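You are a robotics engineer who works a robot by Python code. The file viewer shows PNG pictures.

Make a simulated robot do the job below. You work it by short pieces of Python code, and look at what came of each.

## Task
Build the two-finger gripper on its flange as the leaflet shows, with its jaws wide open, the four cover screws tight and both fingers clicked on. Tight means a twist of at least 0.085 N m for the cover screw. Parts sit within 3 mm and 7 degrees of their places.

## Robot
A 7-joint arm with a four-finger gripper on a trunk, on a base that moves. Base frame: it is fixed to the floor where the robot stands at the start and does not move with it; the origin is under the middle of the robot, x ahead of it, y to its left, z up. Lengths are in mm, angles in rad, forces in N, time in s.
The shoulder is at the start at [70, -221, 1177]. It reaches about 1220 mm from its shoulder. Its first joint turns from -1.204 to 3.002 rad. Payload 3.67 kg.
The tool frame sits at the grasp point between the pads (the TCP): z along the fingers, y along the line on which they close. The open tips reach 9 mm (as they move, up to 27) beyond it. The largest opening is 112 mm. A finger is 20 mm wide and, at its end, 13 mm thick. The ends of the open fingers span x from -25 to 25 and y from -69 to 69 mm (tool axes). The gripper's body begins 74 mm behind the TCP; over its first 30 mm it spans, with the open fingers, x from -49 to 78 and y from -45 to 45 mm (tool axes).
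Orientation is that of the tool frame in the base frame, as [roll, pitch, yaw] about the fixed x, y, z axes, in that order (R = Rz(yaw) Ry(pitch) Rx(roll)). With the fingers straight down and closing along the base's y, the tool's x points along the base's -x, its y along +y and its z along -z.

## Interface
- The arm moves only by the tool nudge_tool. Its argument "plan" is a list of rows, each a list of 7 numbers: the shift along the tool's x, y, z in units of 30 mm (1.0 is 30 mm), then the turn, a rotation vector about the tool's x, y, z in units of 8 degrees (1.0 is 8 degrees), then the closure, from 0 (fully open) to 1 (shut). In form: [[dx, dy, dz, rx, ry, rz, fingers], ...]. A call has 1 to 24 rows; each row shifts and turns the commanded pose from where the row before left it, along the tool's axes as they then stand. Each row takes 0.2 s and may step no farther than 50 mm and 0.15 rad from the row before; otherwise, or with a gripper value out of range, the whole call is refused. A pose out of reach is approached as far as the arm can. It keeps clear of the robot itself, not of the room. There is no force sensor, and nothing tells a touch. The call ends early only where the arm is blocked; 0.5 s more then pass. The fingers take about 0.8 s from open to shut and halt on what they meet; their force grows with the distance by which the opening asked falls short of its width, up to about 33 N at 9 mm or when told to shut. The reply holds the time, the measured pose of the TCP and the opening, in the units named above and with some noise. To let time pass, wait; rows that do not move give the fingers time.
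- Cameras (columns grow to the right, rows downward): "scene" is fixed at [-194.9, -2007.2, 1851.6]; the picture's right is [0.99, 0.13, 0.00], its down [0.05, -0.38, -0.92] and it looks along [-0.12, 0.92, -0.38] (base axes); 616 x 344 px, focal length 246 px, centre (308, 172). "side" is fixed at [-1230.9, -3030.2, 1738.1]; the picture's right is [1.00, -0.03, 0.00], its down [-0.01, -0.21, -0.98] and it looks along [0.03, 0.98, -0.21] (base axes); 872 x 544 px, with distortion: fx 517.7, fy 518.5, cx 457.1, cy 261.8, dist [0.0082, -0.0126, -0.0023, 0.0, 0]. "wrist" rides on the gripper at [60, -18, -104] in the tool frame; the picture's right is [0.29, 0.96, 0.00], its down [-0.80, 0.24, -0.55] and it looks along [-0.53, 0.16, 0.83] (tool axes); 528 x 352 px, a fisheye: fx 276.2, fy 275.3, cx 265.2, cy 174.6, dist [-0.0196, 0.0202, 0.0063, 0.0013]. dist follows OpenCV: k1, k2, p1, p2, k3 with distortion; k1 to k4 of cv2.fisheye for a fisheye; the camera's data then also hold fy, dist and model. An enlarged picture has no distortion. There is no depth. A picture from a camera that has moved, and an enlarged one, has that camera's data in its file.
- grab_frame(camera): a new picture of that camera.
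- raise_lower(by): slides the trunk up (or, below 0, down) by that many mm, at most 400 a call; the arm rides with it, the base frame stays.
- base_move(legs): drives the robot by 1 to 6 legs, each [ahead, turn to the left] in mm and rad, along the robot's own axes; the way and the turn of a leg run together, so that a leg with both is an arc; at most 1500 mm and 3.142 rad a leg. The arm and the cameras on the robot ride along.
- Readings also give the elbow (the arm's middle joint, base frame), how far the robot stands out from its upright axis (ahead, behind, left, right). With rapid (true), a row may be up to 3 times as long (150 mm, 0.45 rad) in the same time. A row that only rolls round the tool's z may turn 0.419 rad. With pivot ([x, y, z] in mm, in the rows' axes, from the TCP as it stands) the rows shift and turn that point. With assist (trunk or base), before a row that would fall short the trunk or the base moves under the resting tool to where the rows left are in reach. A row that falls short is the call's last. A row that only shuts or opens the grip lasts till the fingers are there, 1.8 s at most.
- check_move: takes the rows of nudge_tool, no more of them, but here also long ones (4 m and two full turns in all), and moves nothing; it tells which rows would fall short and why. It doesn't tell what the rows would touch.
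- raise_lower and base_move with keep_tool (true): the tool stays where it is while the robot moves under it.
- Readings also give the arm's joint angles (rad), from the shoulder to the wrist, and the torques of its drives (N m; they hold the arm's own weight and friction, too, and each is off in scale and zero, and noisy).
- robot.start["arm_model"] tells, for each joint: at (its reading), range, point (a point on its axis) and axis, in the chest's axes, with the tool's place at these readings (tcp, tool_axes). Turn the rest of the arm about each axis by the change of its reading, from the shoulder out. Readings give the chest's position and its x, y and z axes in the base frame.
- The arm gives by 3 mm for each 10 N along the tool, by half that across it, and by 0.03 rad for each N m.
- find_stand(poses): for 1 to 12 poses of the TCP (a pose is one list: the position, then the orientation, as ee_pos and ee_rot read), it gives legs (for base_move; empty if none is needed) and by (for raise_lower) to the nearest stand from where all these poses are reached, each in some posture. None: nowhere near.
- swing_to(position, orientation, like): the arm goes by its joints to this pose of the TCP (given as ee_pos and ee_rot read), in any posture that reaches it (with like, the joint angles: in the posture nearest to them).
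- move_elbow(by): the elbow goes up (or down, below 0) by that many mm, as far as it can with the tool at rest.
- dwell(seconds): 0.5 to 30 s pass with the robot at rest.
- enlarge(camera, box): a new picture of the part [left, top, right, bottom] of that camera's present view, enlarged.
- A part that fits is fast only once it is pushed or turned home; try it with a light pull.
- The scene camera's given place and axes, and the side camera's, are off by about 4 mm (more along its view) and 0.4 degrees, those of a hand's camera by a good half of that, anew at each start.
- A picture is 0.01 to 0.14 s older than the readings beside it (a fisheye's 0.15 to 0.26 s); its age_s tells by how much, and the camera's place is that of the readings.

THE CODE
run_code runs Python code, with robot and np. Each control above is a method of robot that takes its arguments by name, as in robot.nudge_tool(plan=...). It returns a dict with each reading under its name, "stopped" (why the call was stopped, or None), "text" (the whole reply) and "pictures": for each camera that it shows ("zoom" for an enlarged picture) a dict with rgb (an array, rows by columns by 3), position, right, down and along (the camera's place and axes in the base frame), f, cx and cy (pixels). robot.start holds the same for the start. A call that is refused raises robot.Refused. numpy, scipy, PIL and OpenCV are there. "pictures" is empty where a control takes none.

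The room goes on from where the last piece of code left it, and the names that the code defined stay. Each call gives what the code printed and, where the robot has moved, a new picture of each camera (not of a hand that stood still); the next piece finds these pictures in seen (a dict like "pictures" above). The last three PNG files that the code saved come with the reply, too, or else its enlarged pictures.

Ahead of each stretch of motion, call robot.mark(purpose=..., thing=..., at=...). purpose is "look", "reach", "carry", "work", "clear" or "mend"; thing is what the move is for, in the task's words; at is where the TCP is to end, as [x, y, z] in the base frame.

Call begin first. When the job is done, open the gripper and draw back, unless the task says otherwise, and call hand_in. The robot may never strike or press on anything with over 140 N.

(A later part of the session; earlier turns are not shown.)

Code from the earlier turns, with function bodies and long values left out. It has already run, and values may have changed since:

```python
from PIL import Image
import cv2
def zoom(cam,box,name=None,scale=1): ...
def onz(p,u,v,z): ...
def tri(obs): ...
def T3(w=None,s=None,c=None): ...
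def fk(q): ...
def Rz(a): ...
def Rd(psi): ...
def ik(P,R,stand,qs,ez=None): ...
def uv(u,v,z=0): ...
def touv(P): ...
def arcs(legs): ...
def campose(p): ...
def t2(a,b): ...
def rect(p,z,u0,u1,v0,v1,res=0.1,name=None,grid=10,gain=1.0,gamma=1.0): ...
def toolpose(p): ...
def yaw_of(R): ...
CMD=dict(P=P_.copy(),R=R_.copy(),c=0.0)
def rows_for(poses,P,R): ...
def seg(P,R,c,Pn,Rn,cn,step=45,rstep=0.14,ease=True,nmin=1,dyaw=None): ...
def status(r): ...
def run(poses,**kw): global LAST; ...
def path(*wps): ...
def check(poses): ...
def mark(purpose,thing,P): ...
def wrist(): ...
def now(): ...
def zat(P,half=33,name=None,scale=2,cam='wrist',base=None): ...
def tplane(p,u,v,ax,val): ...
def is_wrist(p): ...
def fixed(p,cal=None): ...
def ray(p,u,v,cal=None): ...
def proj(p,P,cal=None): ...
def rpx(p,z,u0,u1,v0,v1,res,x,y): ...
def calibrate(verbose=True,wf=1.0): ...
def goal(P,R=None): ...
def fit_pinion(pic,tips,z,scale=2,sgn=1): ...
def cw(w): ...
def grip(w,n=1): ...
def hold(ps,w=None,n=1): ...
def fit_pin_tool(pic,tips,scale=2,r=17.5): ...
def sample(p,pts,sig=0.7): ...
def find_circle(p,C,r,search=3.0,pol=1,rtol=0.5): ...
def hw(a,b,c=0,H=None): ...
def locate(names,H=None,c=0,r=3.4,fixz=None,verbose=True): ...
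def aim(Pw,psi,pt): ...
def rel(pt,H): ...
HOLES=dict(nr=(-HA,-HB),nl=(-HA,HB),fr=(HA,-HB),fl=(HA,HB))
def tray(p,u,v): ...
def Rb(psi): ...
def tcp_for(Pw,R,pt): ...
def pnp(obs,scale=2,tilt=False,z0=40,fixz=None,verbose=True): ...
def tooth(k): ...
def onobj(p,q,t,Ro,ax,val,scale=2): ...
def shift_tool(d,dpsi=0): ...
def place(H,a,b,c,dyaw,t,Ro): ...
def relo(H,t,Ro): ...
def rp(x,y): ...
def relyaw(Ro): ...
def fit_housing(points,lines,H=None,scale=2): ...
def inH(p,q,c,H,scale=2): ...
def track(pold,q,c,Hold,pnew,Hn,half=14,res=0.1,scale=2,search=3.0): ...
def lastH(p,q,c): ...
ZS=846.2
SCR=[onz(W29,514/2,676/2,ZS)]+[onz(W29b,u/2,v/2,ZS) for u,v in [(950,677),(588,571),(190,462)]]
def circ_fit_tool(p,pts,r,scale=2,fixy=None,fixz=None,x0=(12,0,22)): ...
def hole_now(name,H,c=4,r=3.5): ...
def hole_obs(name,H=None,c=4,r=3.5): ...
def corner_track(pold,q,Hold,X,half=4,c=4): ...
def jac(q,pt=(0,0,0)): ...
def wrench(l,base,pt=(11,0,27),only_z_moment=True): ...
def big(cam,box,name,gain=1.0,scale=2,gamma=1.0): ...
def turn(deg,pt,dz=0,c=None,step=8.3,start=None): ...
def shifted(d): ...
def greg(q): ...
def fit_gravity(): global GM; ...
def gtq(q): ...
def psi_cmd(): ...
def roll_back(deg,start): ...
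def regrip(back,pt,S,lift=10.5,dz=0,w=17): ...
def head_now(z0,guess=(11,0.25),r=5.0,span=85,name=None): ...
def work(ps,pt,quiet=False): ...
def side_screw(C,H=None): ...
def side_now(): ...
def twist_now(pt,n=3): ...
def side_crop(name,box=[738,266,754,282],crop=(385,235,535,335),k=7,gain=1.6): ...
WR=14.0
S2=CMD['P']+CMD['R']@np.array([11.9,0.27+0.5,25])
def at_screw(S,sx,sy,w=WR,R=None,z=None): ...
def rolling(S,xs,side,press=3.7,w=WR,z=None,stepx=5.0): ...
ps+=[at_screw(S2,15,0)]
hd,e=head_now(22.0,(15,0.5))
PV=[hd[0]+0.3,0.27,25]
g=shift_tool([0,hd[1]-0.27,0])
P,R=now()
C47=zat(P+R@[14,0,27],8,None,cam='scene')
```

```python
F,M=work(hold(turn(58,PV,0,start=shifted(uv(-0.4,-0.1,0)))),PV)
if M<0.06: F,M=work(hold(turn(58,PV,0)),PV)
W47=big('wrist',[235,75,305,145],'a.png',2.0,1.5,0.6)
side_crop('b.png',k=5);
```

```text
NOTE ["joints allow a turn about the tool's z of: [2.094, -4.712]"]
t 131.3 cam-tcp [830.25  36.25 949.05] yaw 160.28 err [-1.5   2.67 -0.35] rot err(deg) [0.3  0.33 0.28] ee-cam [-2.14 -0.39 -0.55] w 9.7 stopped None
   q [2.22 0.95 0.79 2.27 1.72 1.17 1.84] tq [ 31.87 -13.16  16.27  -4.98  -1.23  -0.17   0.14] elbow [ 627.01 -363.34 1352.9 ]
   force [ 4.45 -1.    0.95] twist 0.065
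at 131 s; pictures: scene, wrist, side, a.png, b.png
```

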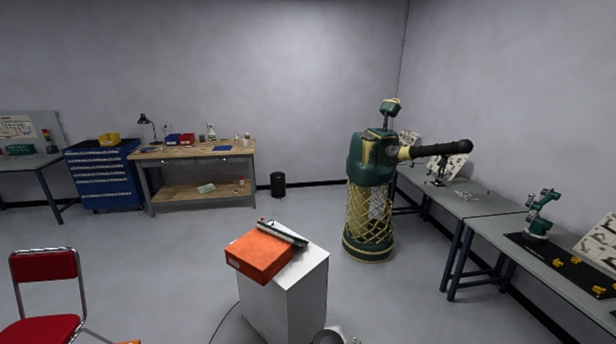

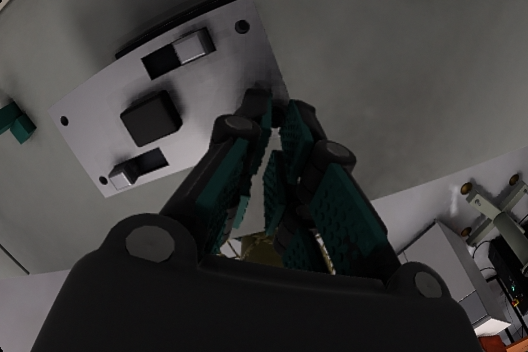

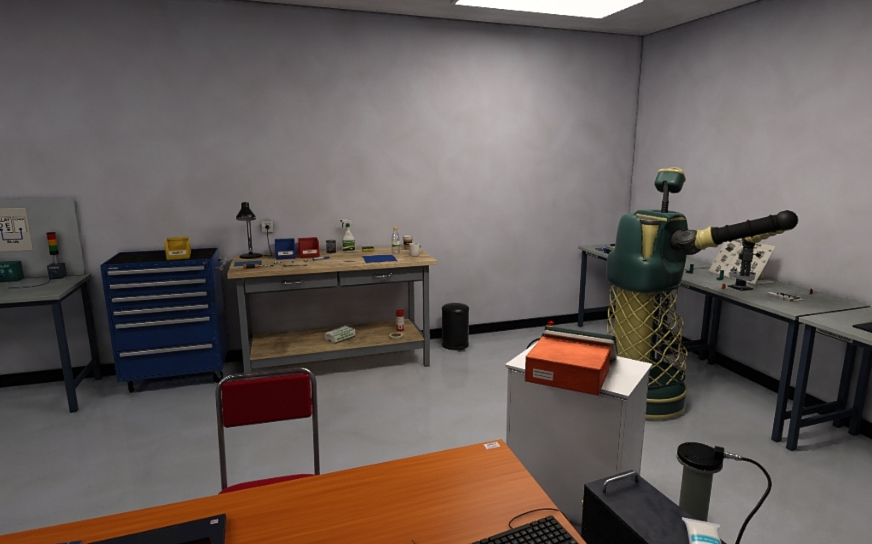

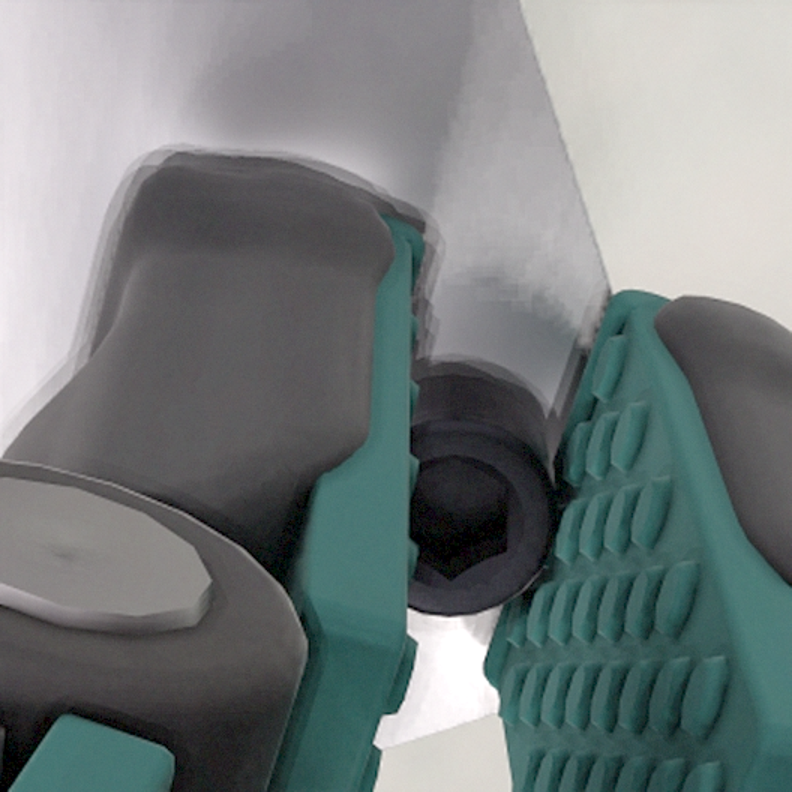

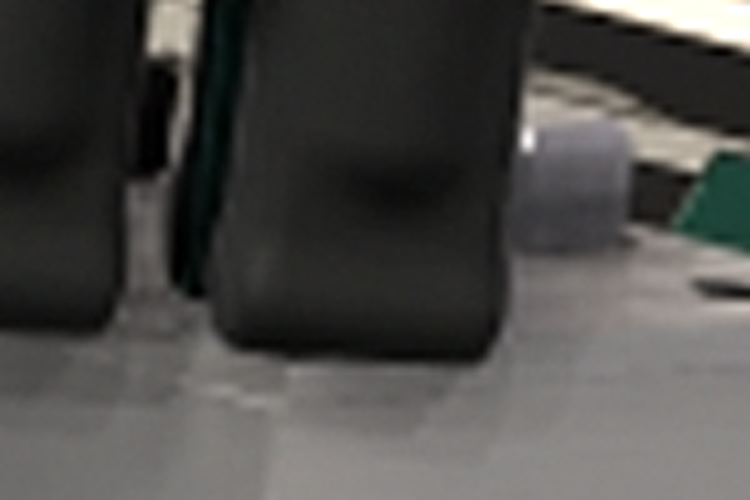

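```python
def hole_views(names,H,name='a.png'):
    pw=wrist();ims=[]
    for n in names:
        C=hw(*HOLES[n],4,H);z=zat(C,22,base=pw);C,_,_=find_circle(z,C,3.5);c=touv(C)
        im=rect(z,c[2],c[0]-5.5,c[0]+5.5,c[1]-5.5,c[1]+5.5,0.0275,grid=0,gain=2.0,gamma=0.7).copy()
        o=touv(fixed(z)['position']);k=(o[2]-c[2])/(o[2]-c[2]+4);par=(c[:2]-o[:2])*(1-k)
        ctr=(200+par[1]/0.0275,200+par[0]/0.0275)
        for a in np.radians(np.arange(0,360,15)): cv2.circle(im,(int(ctr[0]+np.cos(a)*3.35*k/0.0275),int(ctr[1]+np.sin(a)*3.35*k/0.0275)),1,(255,0,0),-1)
        ims.append(im)
    Image.fromarray(np.concatenate(ims,1)).save(name)
H15=locate(['nl','fl','fr'],c=4,r=3.5);hole_views(['nl','fl','fr'],H15)
hd,e=head_now(22.0,(14,0.3));rel(hd,H15);
```

```text
nl [843.23 149.06 920.1 ] 3.51 0.027
   fl [891.23 147.81 920.1 ] 3.49 0.021
   fr [888.33  26.02 920.1 ] 3.52 0.003
housing [865.78  87.57 915.97] 16.64 res 0.047
head (tool) [13.48  0.2  22.  ] fit 0.087
in housing frame [-23.69 -60.19  10.98] dyaw 143.64
at 131 s; pictures: a.png
```

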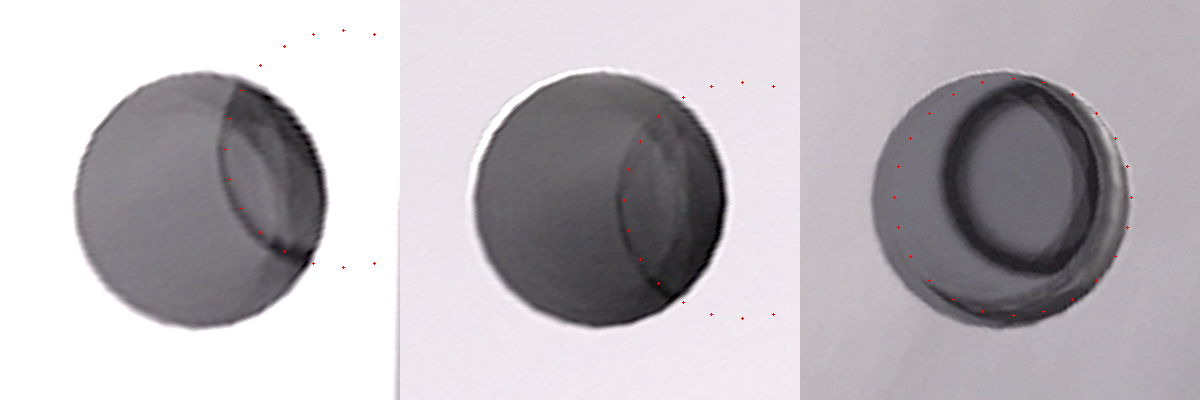

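```python
OFF=uv(-1.2,2.0,-0.7)
mark('clear','first cover screw',CMD['P']+[0,0,25])
R5=Rb(-230);tg=tcp_for(SCR[1],R5,[21,0.27,21.5])
run(grip(18)+seg(CMD['P'],CMD['R'],cw(18),CMD['P']+[0,0,18],CMD['R'],cw(20),step=18))
mark('reach','second cover screw',tg)
ps=path(dict(P=uv(860,-50,965),R=Rb(-223),c=cw(22),ease=False),dict(P=tg+uv(0,8,60)-OFF,R=R5,ease=False),dict(P=tg+[0,0,19]-OFF,step=22))
check(ps)
r=run(hold(ps,n=2))
def head_pick(S,gx):
    P,R=now();z0=P[2]-ZS;q=R.T@(np.array(S)-P);return head_now(z0+0.4,q[:2])
hd,e=head_pick(SCR[1],21)
W48=big('wrist',[235,60,305,130],'a.png',2.0,1.2,0.6)
```

```text
NOTE ["joints allow a turn about the tool's z of: [1.222, -4.712]"]
t 132.7 cam-tcp [831.64  35.86 966.91] yaw 160.07 err [-0.12  2.29 -0.49] rot err(deg) [0.12 0.25 0.07] ee-cam [-2.09  1.84  0.19] w 19.9 stopped None
   q [2.23 0.95 0.82 2.27 1.75 1.2  1.83] tq [ 29.83 -13.04  15.    -2.45  -0.22  -0.09   0.1 ] elbow [ 622.4  -364.26 1354.4 ]
every row is in reach
NOTE ["joints allow a turn about the tool's z of: [1.396, -4.538]"]
t 135.0 cam-tcp [ 890.02 -145.9   887.1 ] yaw 148.30 err [-0.24  2.79 -0.3 ] rot err(deg) [ 0.25 -0.05  0.3 ] ee-cam [ 0.29 -0.9   0.1 ] w 21.2 stopped None
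   q [2.2  1.2  0.67 2.05 1.63 1.2  1.64] tq [ 27.49 -19.05  17.27  -1.02  -0.12  -0.09   0.12] elbow [ 542.7  -434.47 1281.2 ]
head (tool) [19.64  1.08 41.31] fit 0.039
at 135 s; pictures: scene, wrist, side, a.png
```

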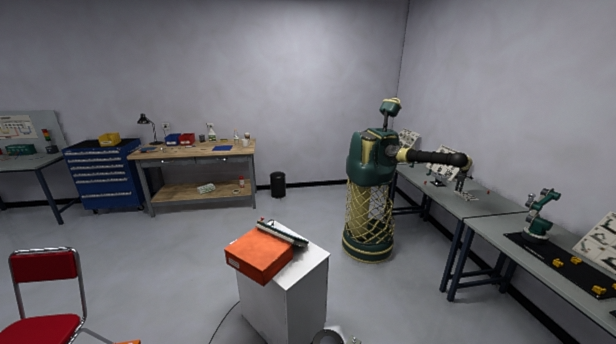

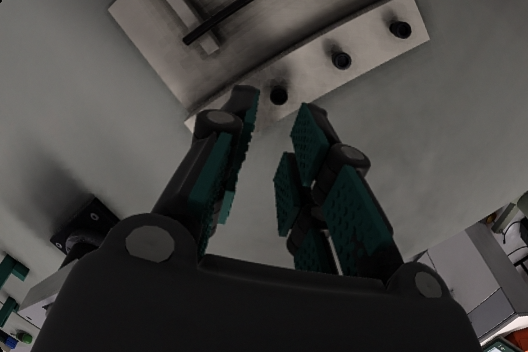

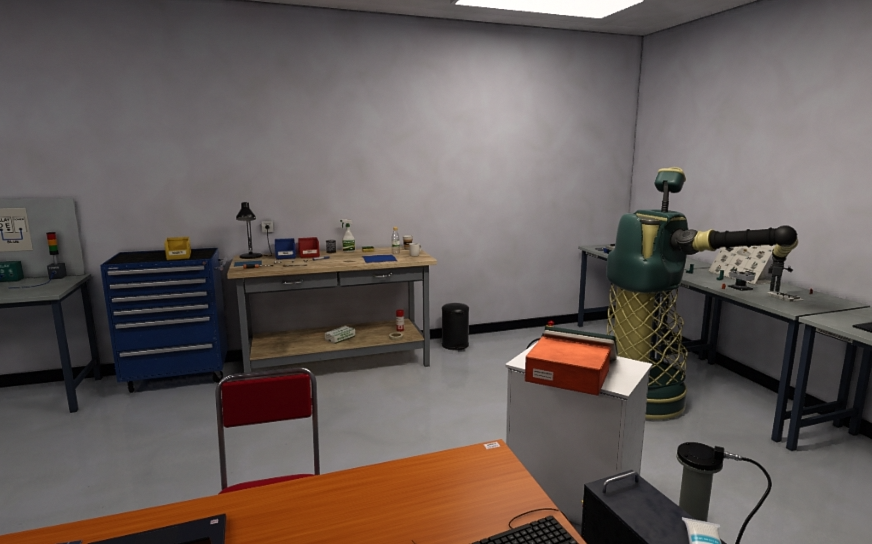

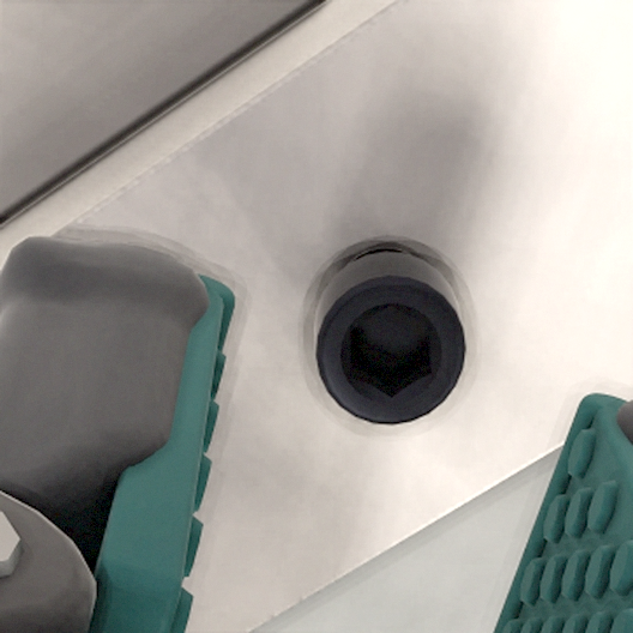

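```python
g=shift_tool([hd[0]-20.5,hd[1]-0.27,0]);g['P'][2]=868.6
r=run(hold(hold(path(dict(**g,step=10,c=cw(19)))),0))
W49=big('wrist',[240,65,310,135],'a.png',2.0,1.5,0.6)
assert 9<r['gripper_width']<11
Rh=Rb(-235);tg=tcp_for(hw(-24,61,4+12),Rh,[20.5,0.27,39.5])
mark('carry','second cover screw',tg-[0,0,20])
P0=CMD['P']
ps=path(dict(P=P0+[0,0,24],step=12,ease=False),dict(P=P0+uv(-15,25,100),step=42,ease=False),dict(P=uv(850,-40,995),ease=False),dict(P=tg+uv(0,-30,18)-OFF,R=Rh,ease=False),dict(P=tg-OFF,step=18))
print(len(ps));check(ps)
r=run(hold(ps,n=2))
W50=big('wrist',[240,65,310,135],'b.png',2.0,2,0.6)
```

```text
NOTE ["joints allow a turn about the tool's z of: [1.222, -4.538]"]
t 136.2 cam-tcp [ 889.26 -146.67  868.86] yaw 148.27 err [0.18 1.89 0.26] rot err(deg) [-0.05  0.1   0.27] ee-cam [-0.67  0.73 -0.86] w 9.6 stopped None
   q [2.17 1.19 0.66 2.05 1.61 1.17 1.65] tq [ 27.89 -18.27  16.43  -0.22  -0.21  -0.01   0.12] elbow [ 548.61 -433.44 1276.  ]
13
every row is in reach
NOTE ["joints allow a turn about the tool's z of: [1.396, -5.411]"]
t 139.7 cam-tcp [830.98 166.88 971.2 ] yaw 143.14 err [-0.83  2.04 -1.1 ] rot err(deg) [0.07 0.19 0.14] ee-cam [-1.05  0.45 -0.8 ] w 9.6 stopped None
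   q [2.18 0.66 0.91 2.23 1.82 1.1  2.34] tq [34.84 -6.95 14.67 -3.65 -0.21  0.09  0.14] elbow [ 716.35 -246.63 1403.6 ]
at 140 s; pictures: scene, wrist, side, a.png, b.png
```

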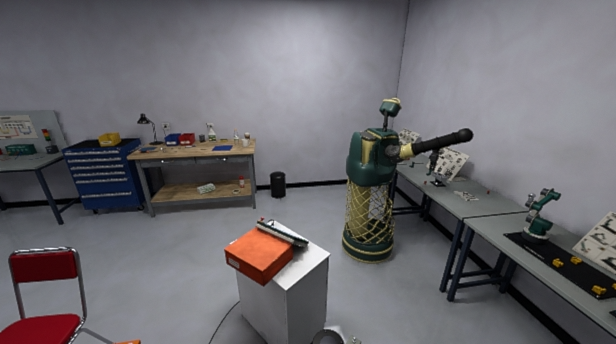

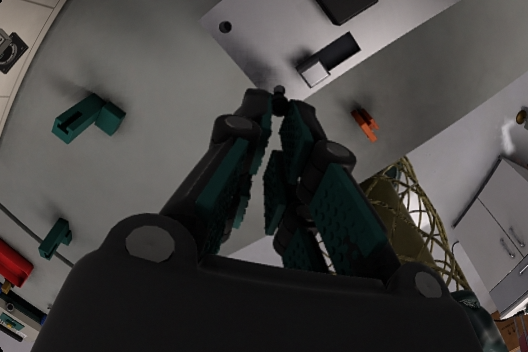

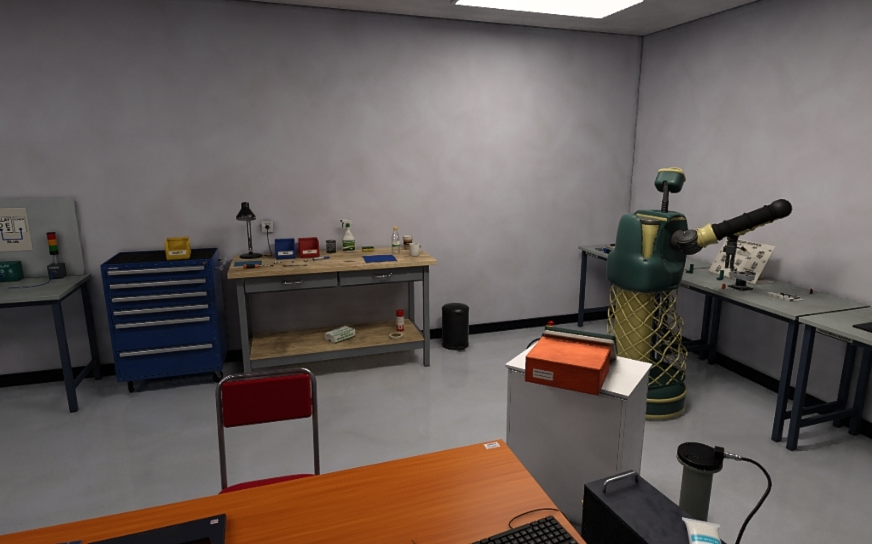

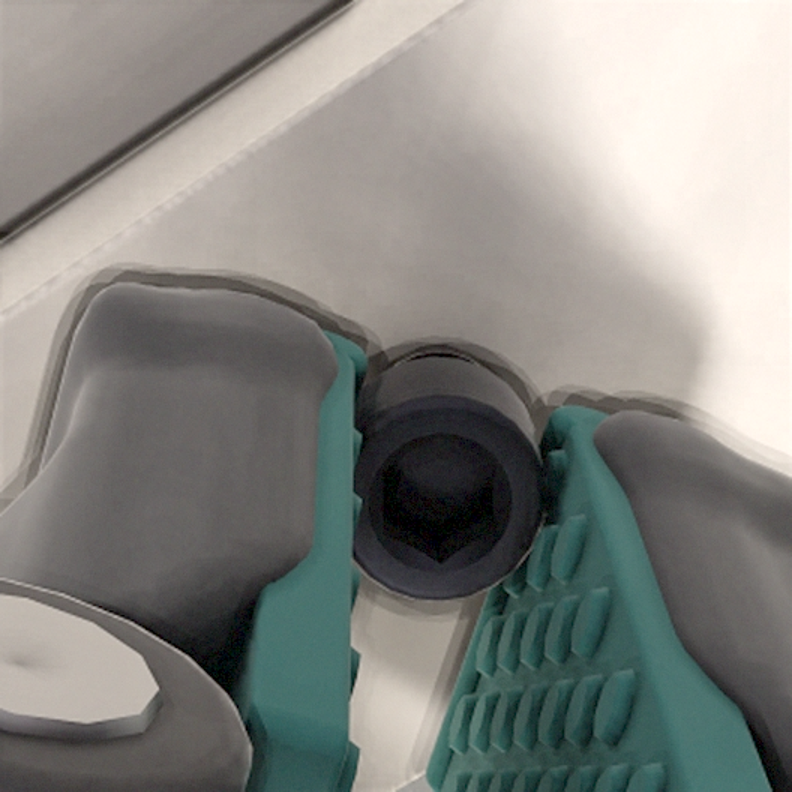

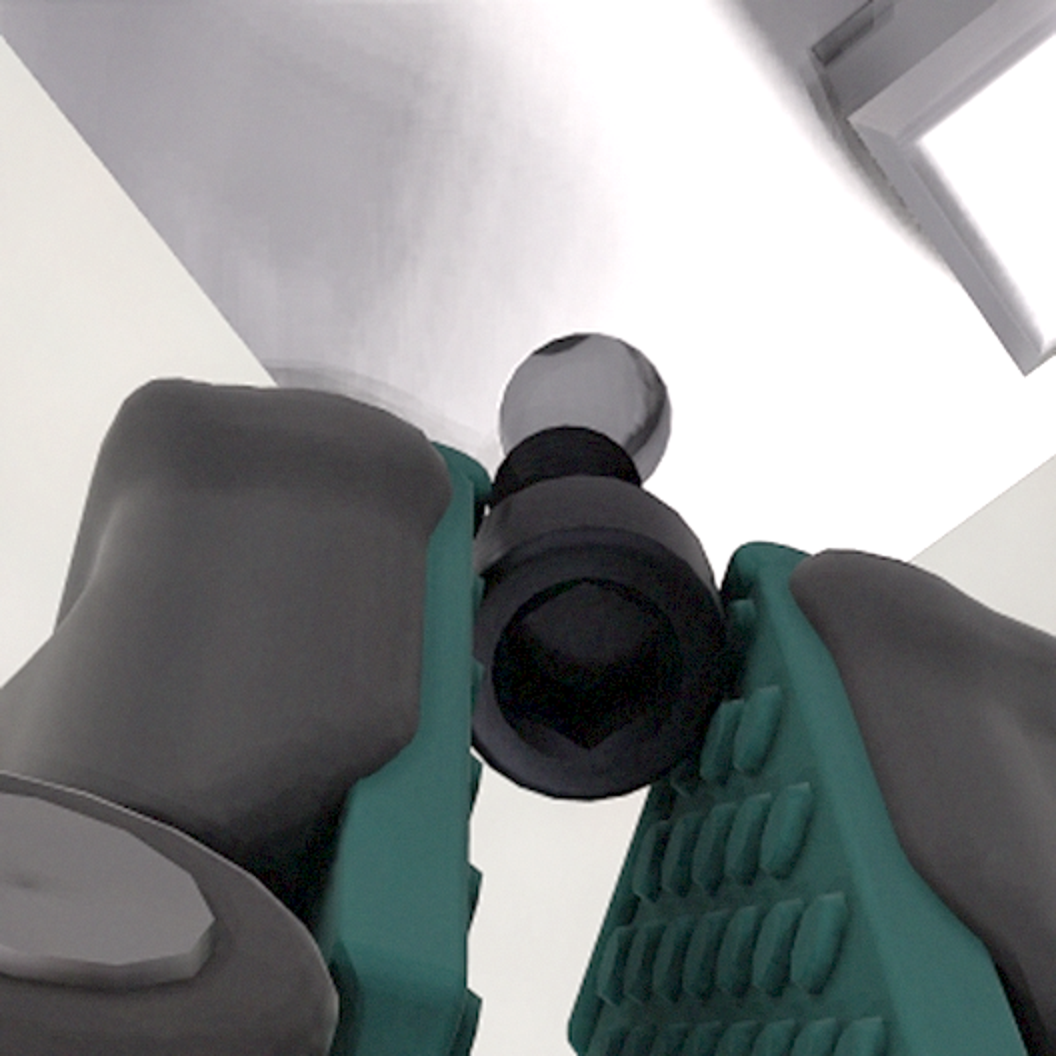

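```python
tp=[(497,480),(515,447),(545,430),(570,426),(605,436),(630,458),(641,486)]
top=[(480,752),(520,785),(585,800),(640,787),(700,730),(727,650)]
print('head',circ_fit_tool(W50,top,5,fixy=0.27,x0=(20,0,22)))
for z in (39,40,41): print('tip',circ_fit_tool(W50,tp,3,fixz=z,x0=(20,0,z))[0])
H16=locate(['nl','fl'],c=4,r=3.5);hole_views(['nl','fl'],H16)
```

```text
head (array([19.85,  0.27, 22.9 ]), array([-0.14,  0.  ,  0.1 ,  0.08, -0.13, -0.01,  0.01]))
tip [20.3   0.27 39.  ]
tip [20.04  0.4  40.  ]
tip [19.78  0.53 41.  ]
   nl [841.23 149.33 920.1 ] 3.57 0.013
   fl [889.6  148.79 920.1 ] 3.54 0.017
housing [864.86  87.9  917.3 ] 17.35 res 0.024
at 140 s; pictures: a.png
```

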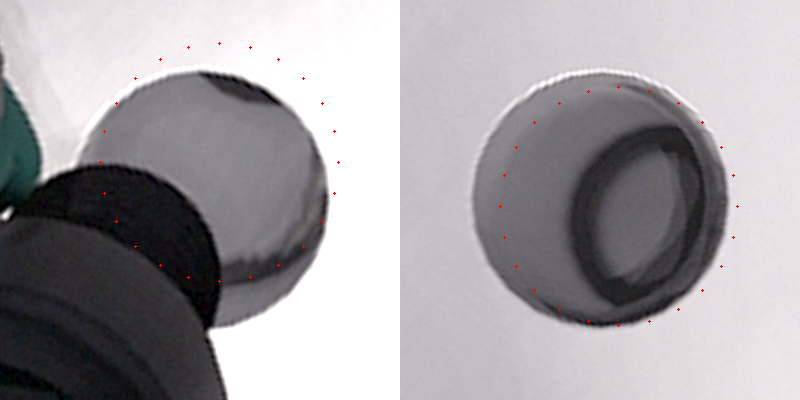

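```python
TIP=np.array([20.08,0.38,39.9])
def one_hole(name,Href,bias=None):
    """housing pose from one hole under the camera, with the angle and height of the last full fit"""
    z,q,X=hole_obs(name,Href);C=onz(z,q[0]/2,q[1]/2,Href['C'][2]+4)-Rz(Href['yaw'])@X
    return dict(C=C,yaw=Href['yaw'])
q16=rel(TIP,H16);z16=CMD['P'][2]
g=aim(hw(-23.9,61.35,4+2.0,H16),yaw_of(now()[1]),TIP)
r=run(hold(path(dict(**g,step=6)),n=2))
H17=one_hole('fl',H16);q=rel(TIP,H17)
W51=big('wrist',[240,65,310,135],'a.png',2.0,1.2,0.6)
```

```text
in housing frame [-23.46  62.13  13.95] dyaw 125.78
NOTE ["joints allow a turn about the tool's z of: [1.396, -5.411]"]
t 140.5 cam-tcp [832.49 164.71 963.78] yaw 142.99 err [ 1.13  0.64 -0.57] rot err(deg) [ 0.08  0.15 -0.01] ee-cam [-1.39  2.03 -0.68] w 9.6 stopped None
   q [2.17 0.66 0.9  2.23 1.81 1.09 2.34] tq [36.03 -6.91 14.5  -3.1  -0.24  0.01  0.13] elbow [ 717.24 -252.29 1400.9 ]
in housing frame [-23.2   61.69   6.53] dyaw 125.64
at 141 s; pictures: scene, wrist, side, a.png
```

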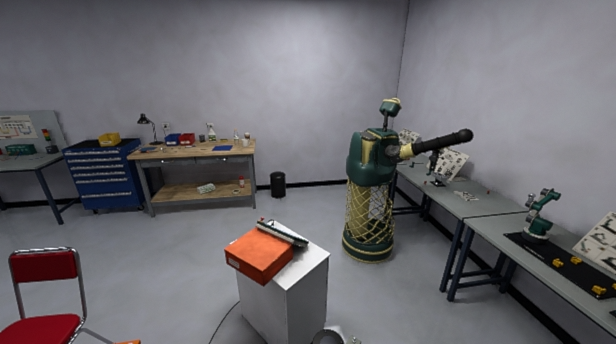

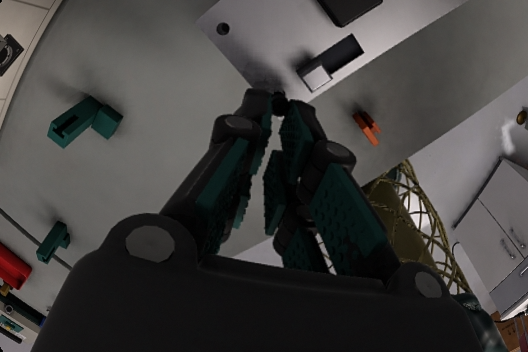

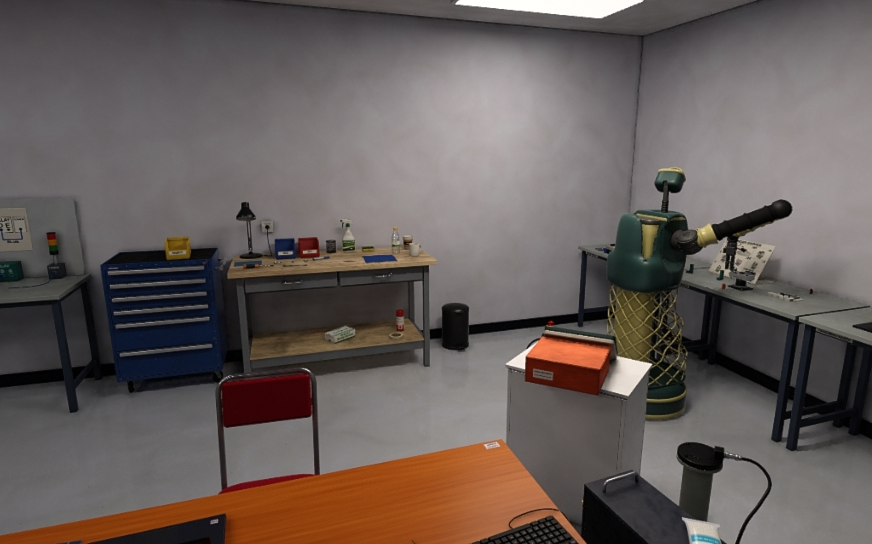

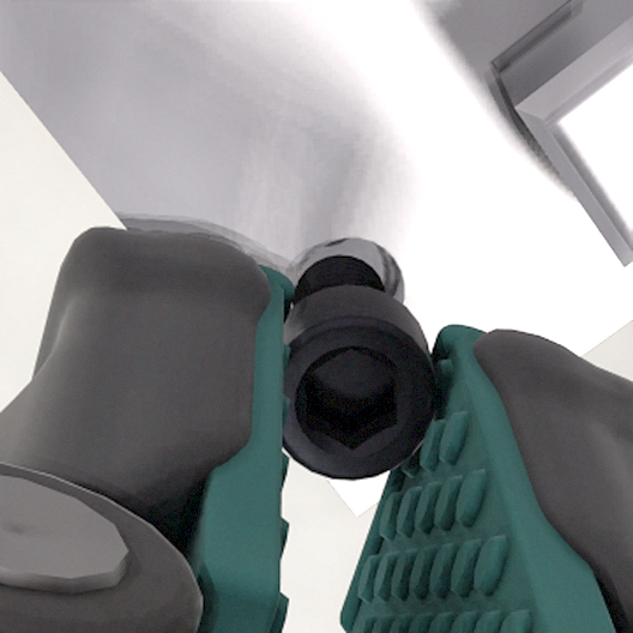

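```python
P0=CMD['P']+uv(-0.7,-0.3,0)
work(hold(path(dict(P=P0+[0,0,-0.8]),dict(P=P0+[0,0,-12],step=2.9,ease=False)),n=2),[20,0.3,27])
H17=one_hole('fl',H16);q=rel(TIP,H17)
W52=big('wrist',[240,65,310,135],'a.png',2.0,1.2,0.6)
```

```text
NOTE ["joints allow a turn about the tool's z of: [1.396, -5.411]"]
t 142.0 cam-tcp [830.57 167.14 952.48] yaw 143.10 err [-0.1   3.37  0.12] rot err(deg) [0.14 0.1  0.1 ] ee-cam [-1.87 -0.04  0.42] w 9.6 stopped None
   q [2.16 0.66 0.89 2.23 1.78 1.07 2.35] tq [35.2  -6.01 14.06 -2.62 -0.12  0.2   0.12] elbow [ 720.34 -247.62 1396.9 ]
   force [-0.4  -0.74  0.12] twist -0.007
in housing frame [-23.97  62.11  -4.78] dyaw 125.74
at 142 s; pictures: scene, wrist, side, a.png
```

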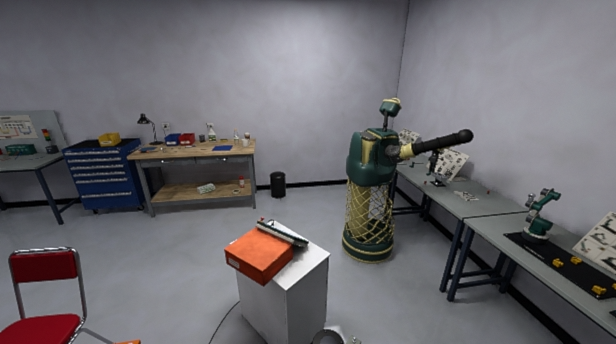

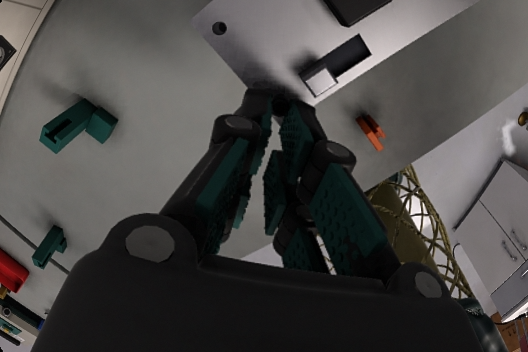

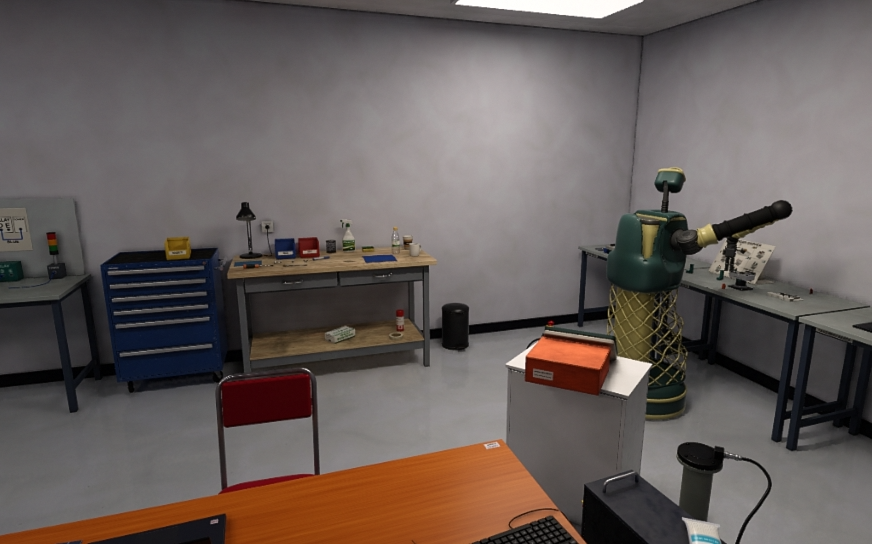

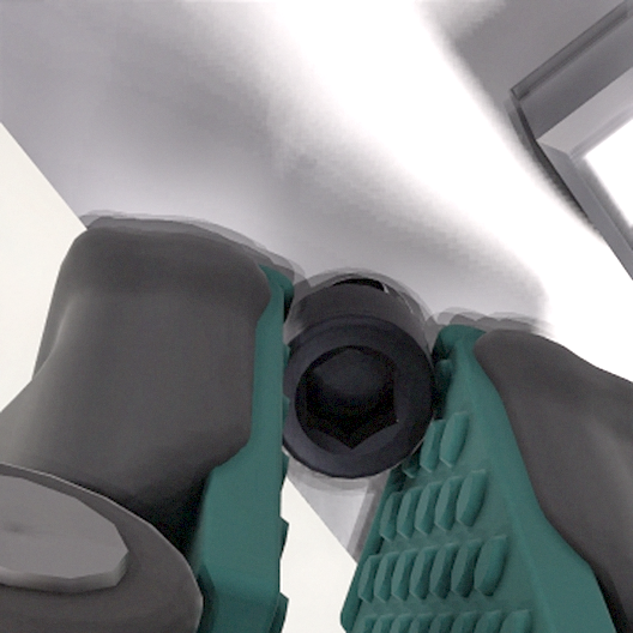

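```python
PV=[20.4,0.27,25]
work(hold(path(dict(P=CMD['P']+uv(0,-0.5,-2.0),step=1.1,ease=False))),PV)
W53=big('wrist',[240,65,310,135],'a.png',2.0,1.2,0.6)
work(hold(turn(35,PV,0)),PV)
W54=big('wrist',[240,65,310,135],'b.png',2.0,1.2,0.6)
```

```text
NOTE ["joints allow a turn about the tool's z of: [1.396, -5.411]"]
t 142.7 cam-tcp [829.55 167.11 951.29] yaw 143.03 err [-1.11  3.85  0.94] rot err(deg) [-0.06  0.03  0.03] ee-cam [-0.95  0.01  1.51] w 9.6 stopped None
   q [2.16 0.65 0.89 2.24 1.78 1.07 2.36] tq [32.69 -6.73 11.97 -1.33  0.53  0.14  0.11] elbow [ 717.73 -246.24 1397.6 ]
   force [-2.58 -0.46 -4.22] twist -0.039
NOTE ["joints allow a turn about the tool's z of: [0.873, -5.934]"]
t 144.1 cam-tcp [842.28 169.58 953.51] yaw 108.25 err [-0.13  2.78  3.15] rot err(deg) [-0.01 -0.25  0.25] ee-cam [-1.    1.63 -1.61] w 9.6 stopped None
   q [2.19 0.62 0.85 2.21 1.81 1.03 2.94] tq [33.27 -6.77 11.73 -1.58  0.19  0.07  0.14] elbow [ 721.54 -230.66 1411.2 ]
   force [-1.54 -0.46 -4.51] twist 0.007
at 144 s; pictures: scene, wrist, side, a.png, b.png
```

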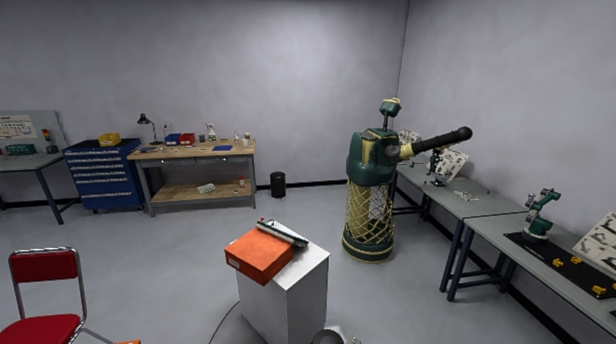

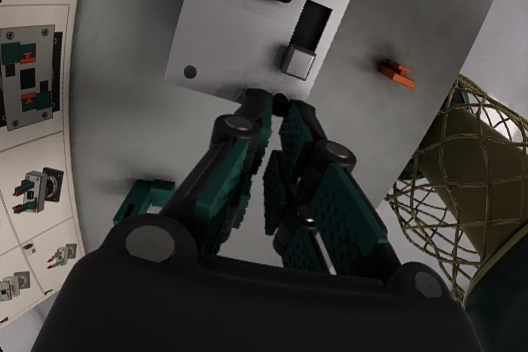

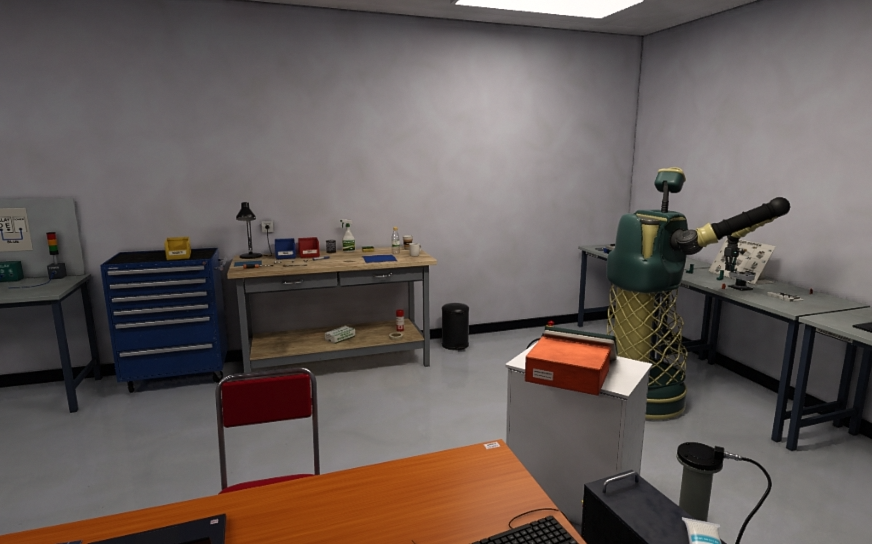

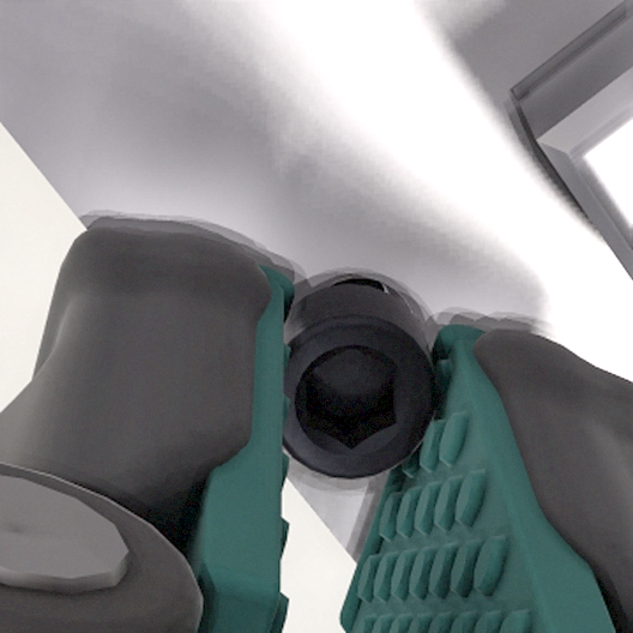

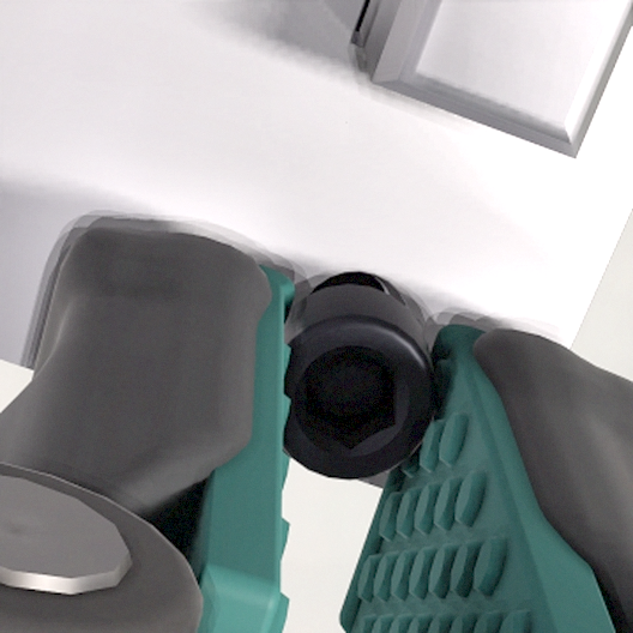

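```python
ps=grip(WR)+[(CMD['P']+uv(0.25,0,-0.4),CMD['R'].copy(),cw(WR))]
r=run(hold(ps))
hd,e=head_now(18.9,(20,0.3))
W55=big('wrist',[240,65,310,135],'a.png',2.0,1.2,0.6)
H18=one_hole('fl',H16);rel(hd,H18);rel([25,0,26.9],H18)
print('stud face',inH(W55,(0,0),4,H18))
```

```text
NOTE ["joints allow a turn about the tool's z of: [0.873, -5.934]"]
t 144.8 cam-tcp [841.1  169.54 949.9 ] yaw 108.33 err [-1.56  2.74 -0.05] rot err(deg) [0.12 0.25 0.33] ee-cam [-0.16 -0.01  0.7 ] w 13.6 stopped None
   q [2.17 0.62 0.85 2.2  1.81 1.04 2.93] tq [35.82 -6.36 14.29 -3.52 -0.09 -0.04  0.09] elbow [ 724.8  -230.98 1408.9 ]
head (tool) [19.03 -0.82 18.9 ] fit 0.071
in housing frame [-23.63  62.12  13.66] dyaw 90.97
in housing frame [-24.38  56.15   5.65] dyaw 90.97
stud face [ 0.06 47.46  4.  ]
at 145 s; pictures: scene, wrist, side, a.png
```

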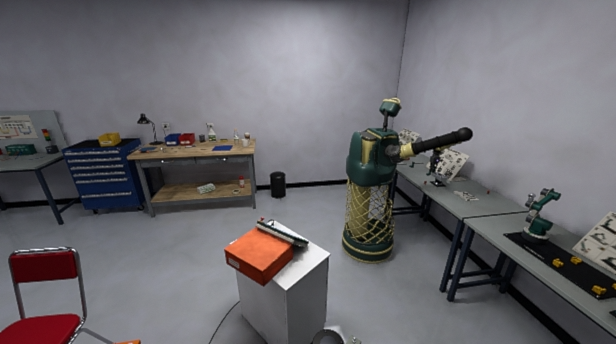

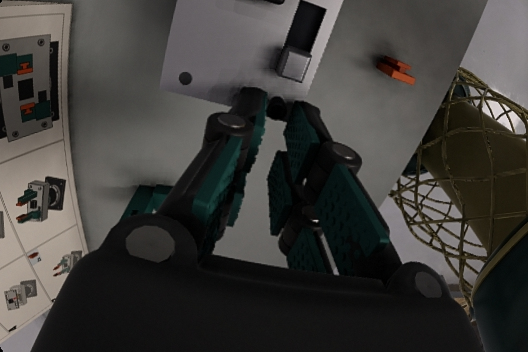

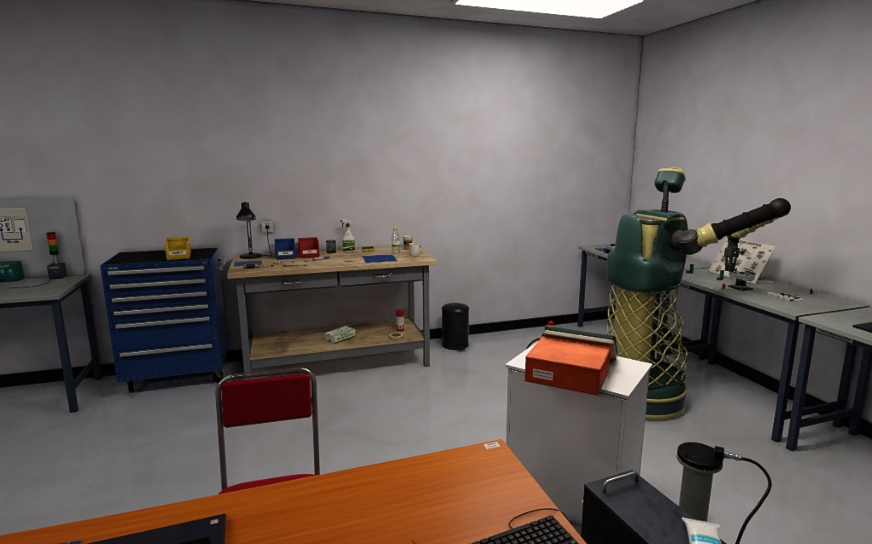

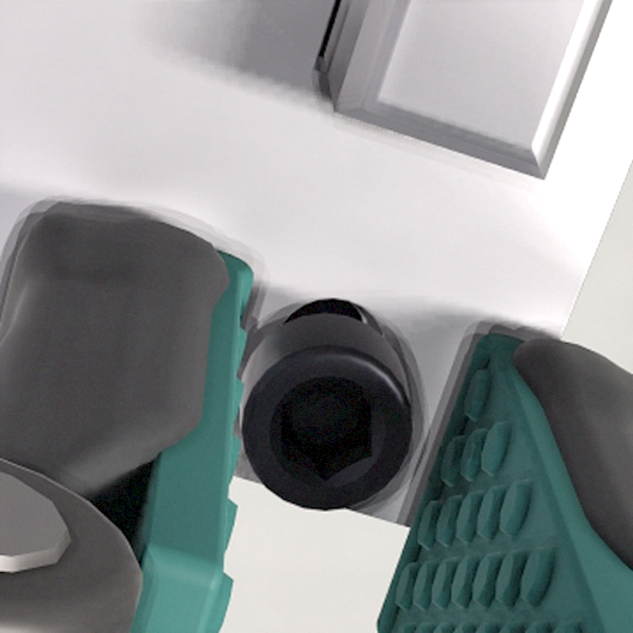

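```python
S3=CMD['P']+CMD['R']@np.array([hd[0],hd[1],25])
zr=CMD['P'][2]
xs=[19,23]+[11.8,23]*3
ps=rolling(S3,xs,0,press=4.0,z=zr-0.2,stepx=5.7)
print(len(ps))
work(ps,[23,5,25])
work(hold(rolling(S3,[23,11.8,23,11.8,23,11.8,23,11.8,19],1,press=4.0,z=zr-0.5,stepx=5.7)),[19,5,25])
W56=big('wrist',[240,65,310,135],'a.png',2.0,1.2,0.6)
```

```text
27
NOTE ["joints allow a turn about the tool's z of: [0.873, -5.934]"]
NOTE ["joints allow a turn about the tool's z of: [0.873, -5.934]"]
t 151.0 cam-tcp [845.47 171.58 948.96] yaw 108.08 err [-2.28  0.81 -0.79] rot err(deg) [-0.32  0.28  0.08] ee-cam [0.51 1.46 0.14] w 14.8 stopped None
   q [2.18 0.61 0.85 2.19 1.82 1.04 2.93] tq [37.2  -6.01 15.53 -6.54 -1.29 -0.76  0.02] elbow [ 727.7  -226.56 1410.5 ]
   force [5.64 1.81 0.68] twist 0.017
NOTE ["joints allow a turn about the tool's z of: [0.873, -5.934]"]
NOTE ["joints allow a turn about the tool's z of: [0.873, -5.934]"]
t 158.1 cam-tcp [845.02 167.13 949.27] yaw 108.09 err [-2.73  0.35 -0.19] rot err(deg) [-0.28  0.17  0.09] ee-cam [-0.36  1.2   0.03] w 14.5 stopped None
   q [2.18 0.62 0.85 2.2  1.82 1.04 2.93] tq [37.22 -6.8  15.19 -6.31 -1.3  -0.8   0.05] elbow [ 725.33 -230.94 1409.3 ]
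   force [ 5.61  1.9  -0.03] twist 0.015
at 158 s; pictures: scene, wrist, side, a.png
```

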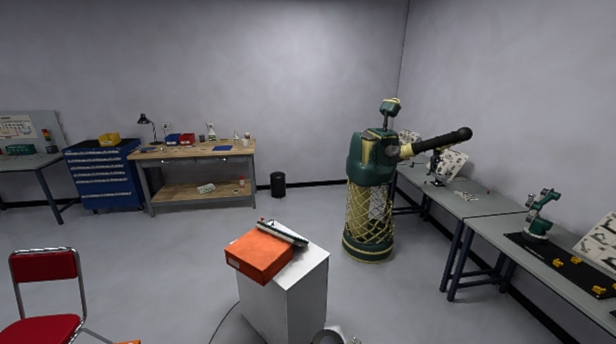

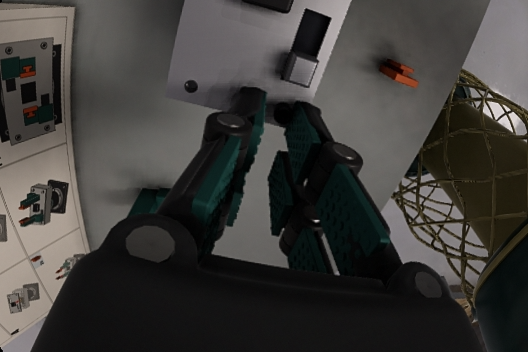

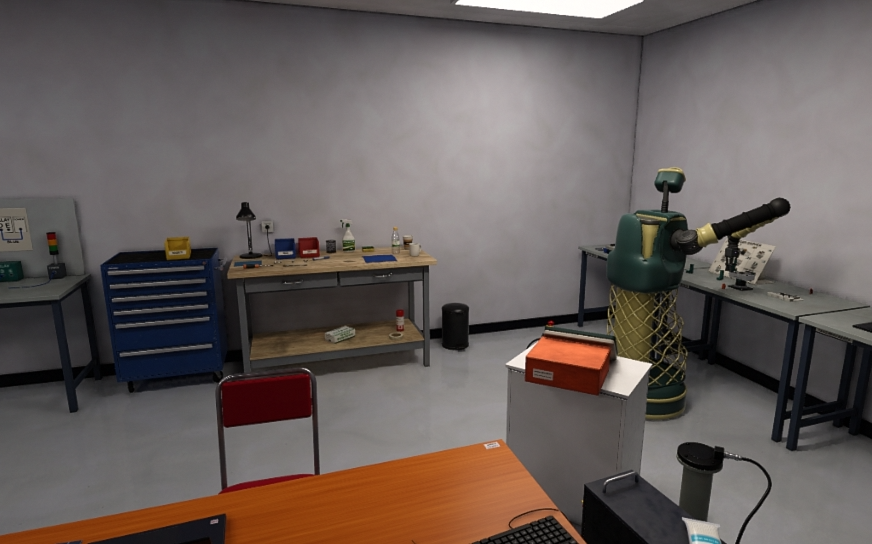

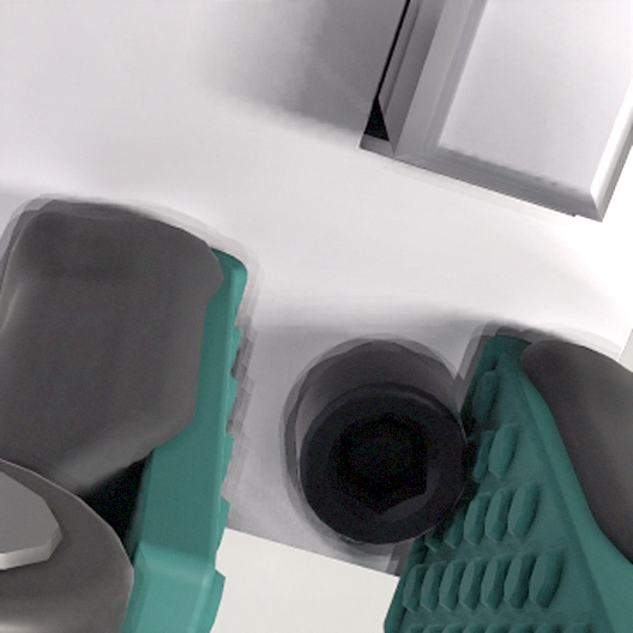

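```python
H19=one_hole('fl',H16)
for nm,p,H,sl,st in (('before',W55,H18,(317,70),(542,178)),('now',W56,H19,(361,147),(600,219))):
    P,R=toolpose(p);zc=H['C'][2]
    print(nm,'slot',inH(p,sl,4,H,1.2),'stud corner',inH(p,st,12.5,H,1.2),'cover origin',touv(H['C']))
for z in (19,21,23):
    hd,e=head_now(z,(19,2.5));rel(hd,H19)
W56b=big('wrist',[150,0,360,130],'a.png',1.2,2,0.8)
zoom('side',[724,262,760,290],'b.png',1.2);
```

```text
before slot [-17.78  45.81   4.  ] stud corner [-30.21  45.87  12.5 ] cover origin [864.87  88.17 917.3 ]
now slot [-17.71  45.76   4.  ] stud corner [-30.21  43.8   12.5 ] cover origin [864.99  88.79 917.3 ]
head (tool) [17.95  2.84 19.  ] fit 0.067
in housing frame [-23.52  60.03  13.06] dyaw 90.73
head (tool) [17.17  3.11 20.99] fit 0.036
in housing frame [-23.8   60.79  11.06] dyaw 90.73
head (tool) [16.38  3.49 22.99] fit 0.022
in housing frame [-24.2   61.57   9.06] dyaw 90.73
at 158 s; pictures: a.png, b.png
```

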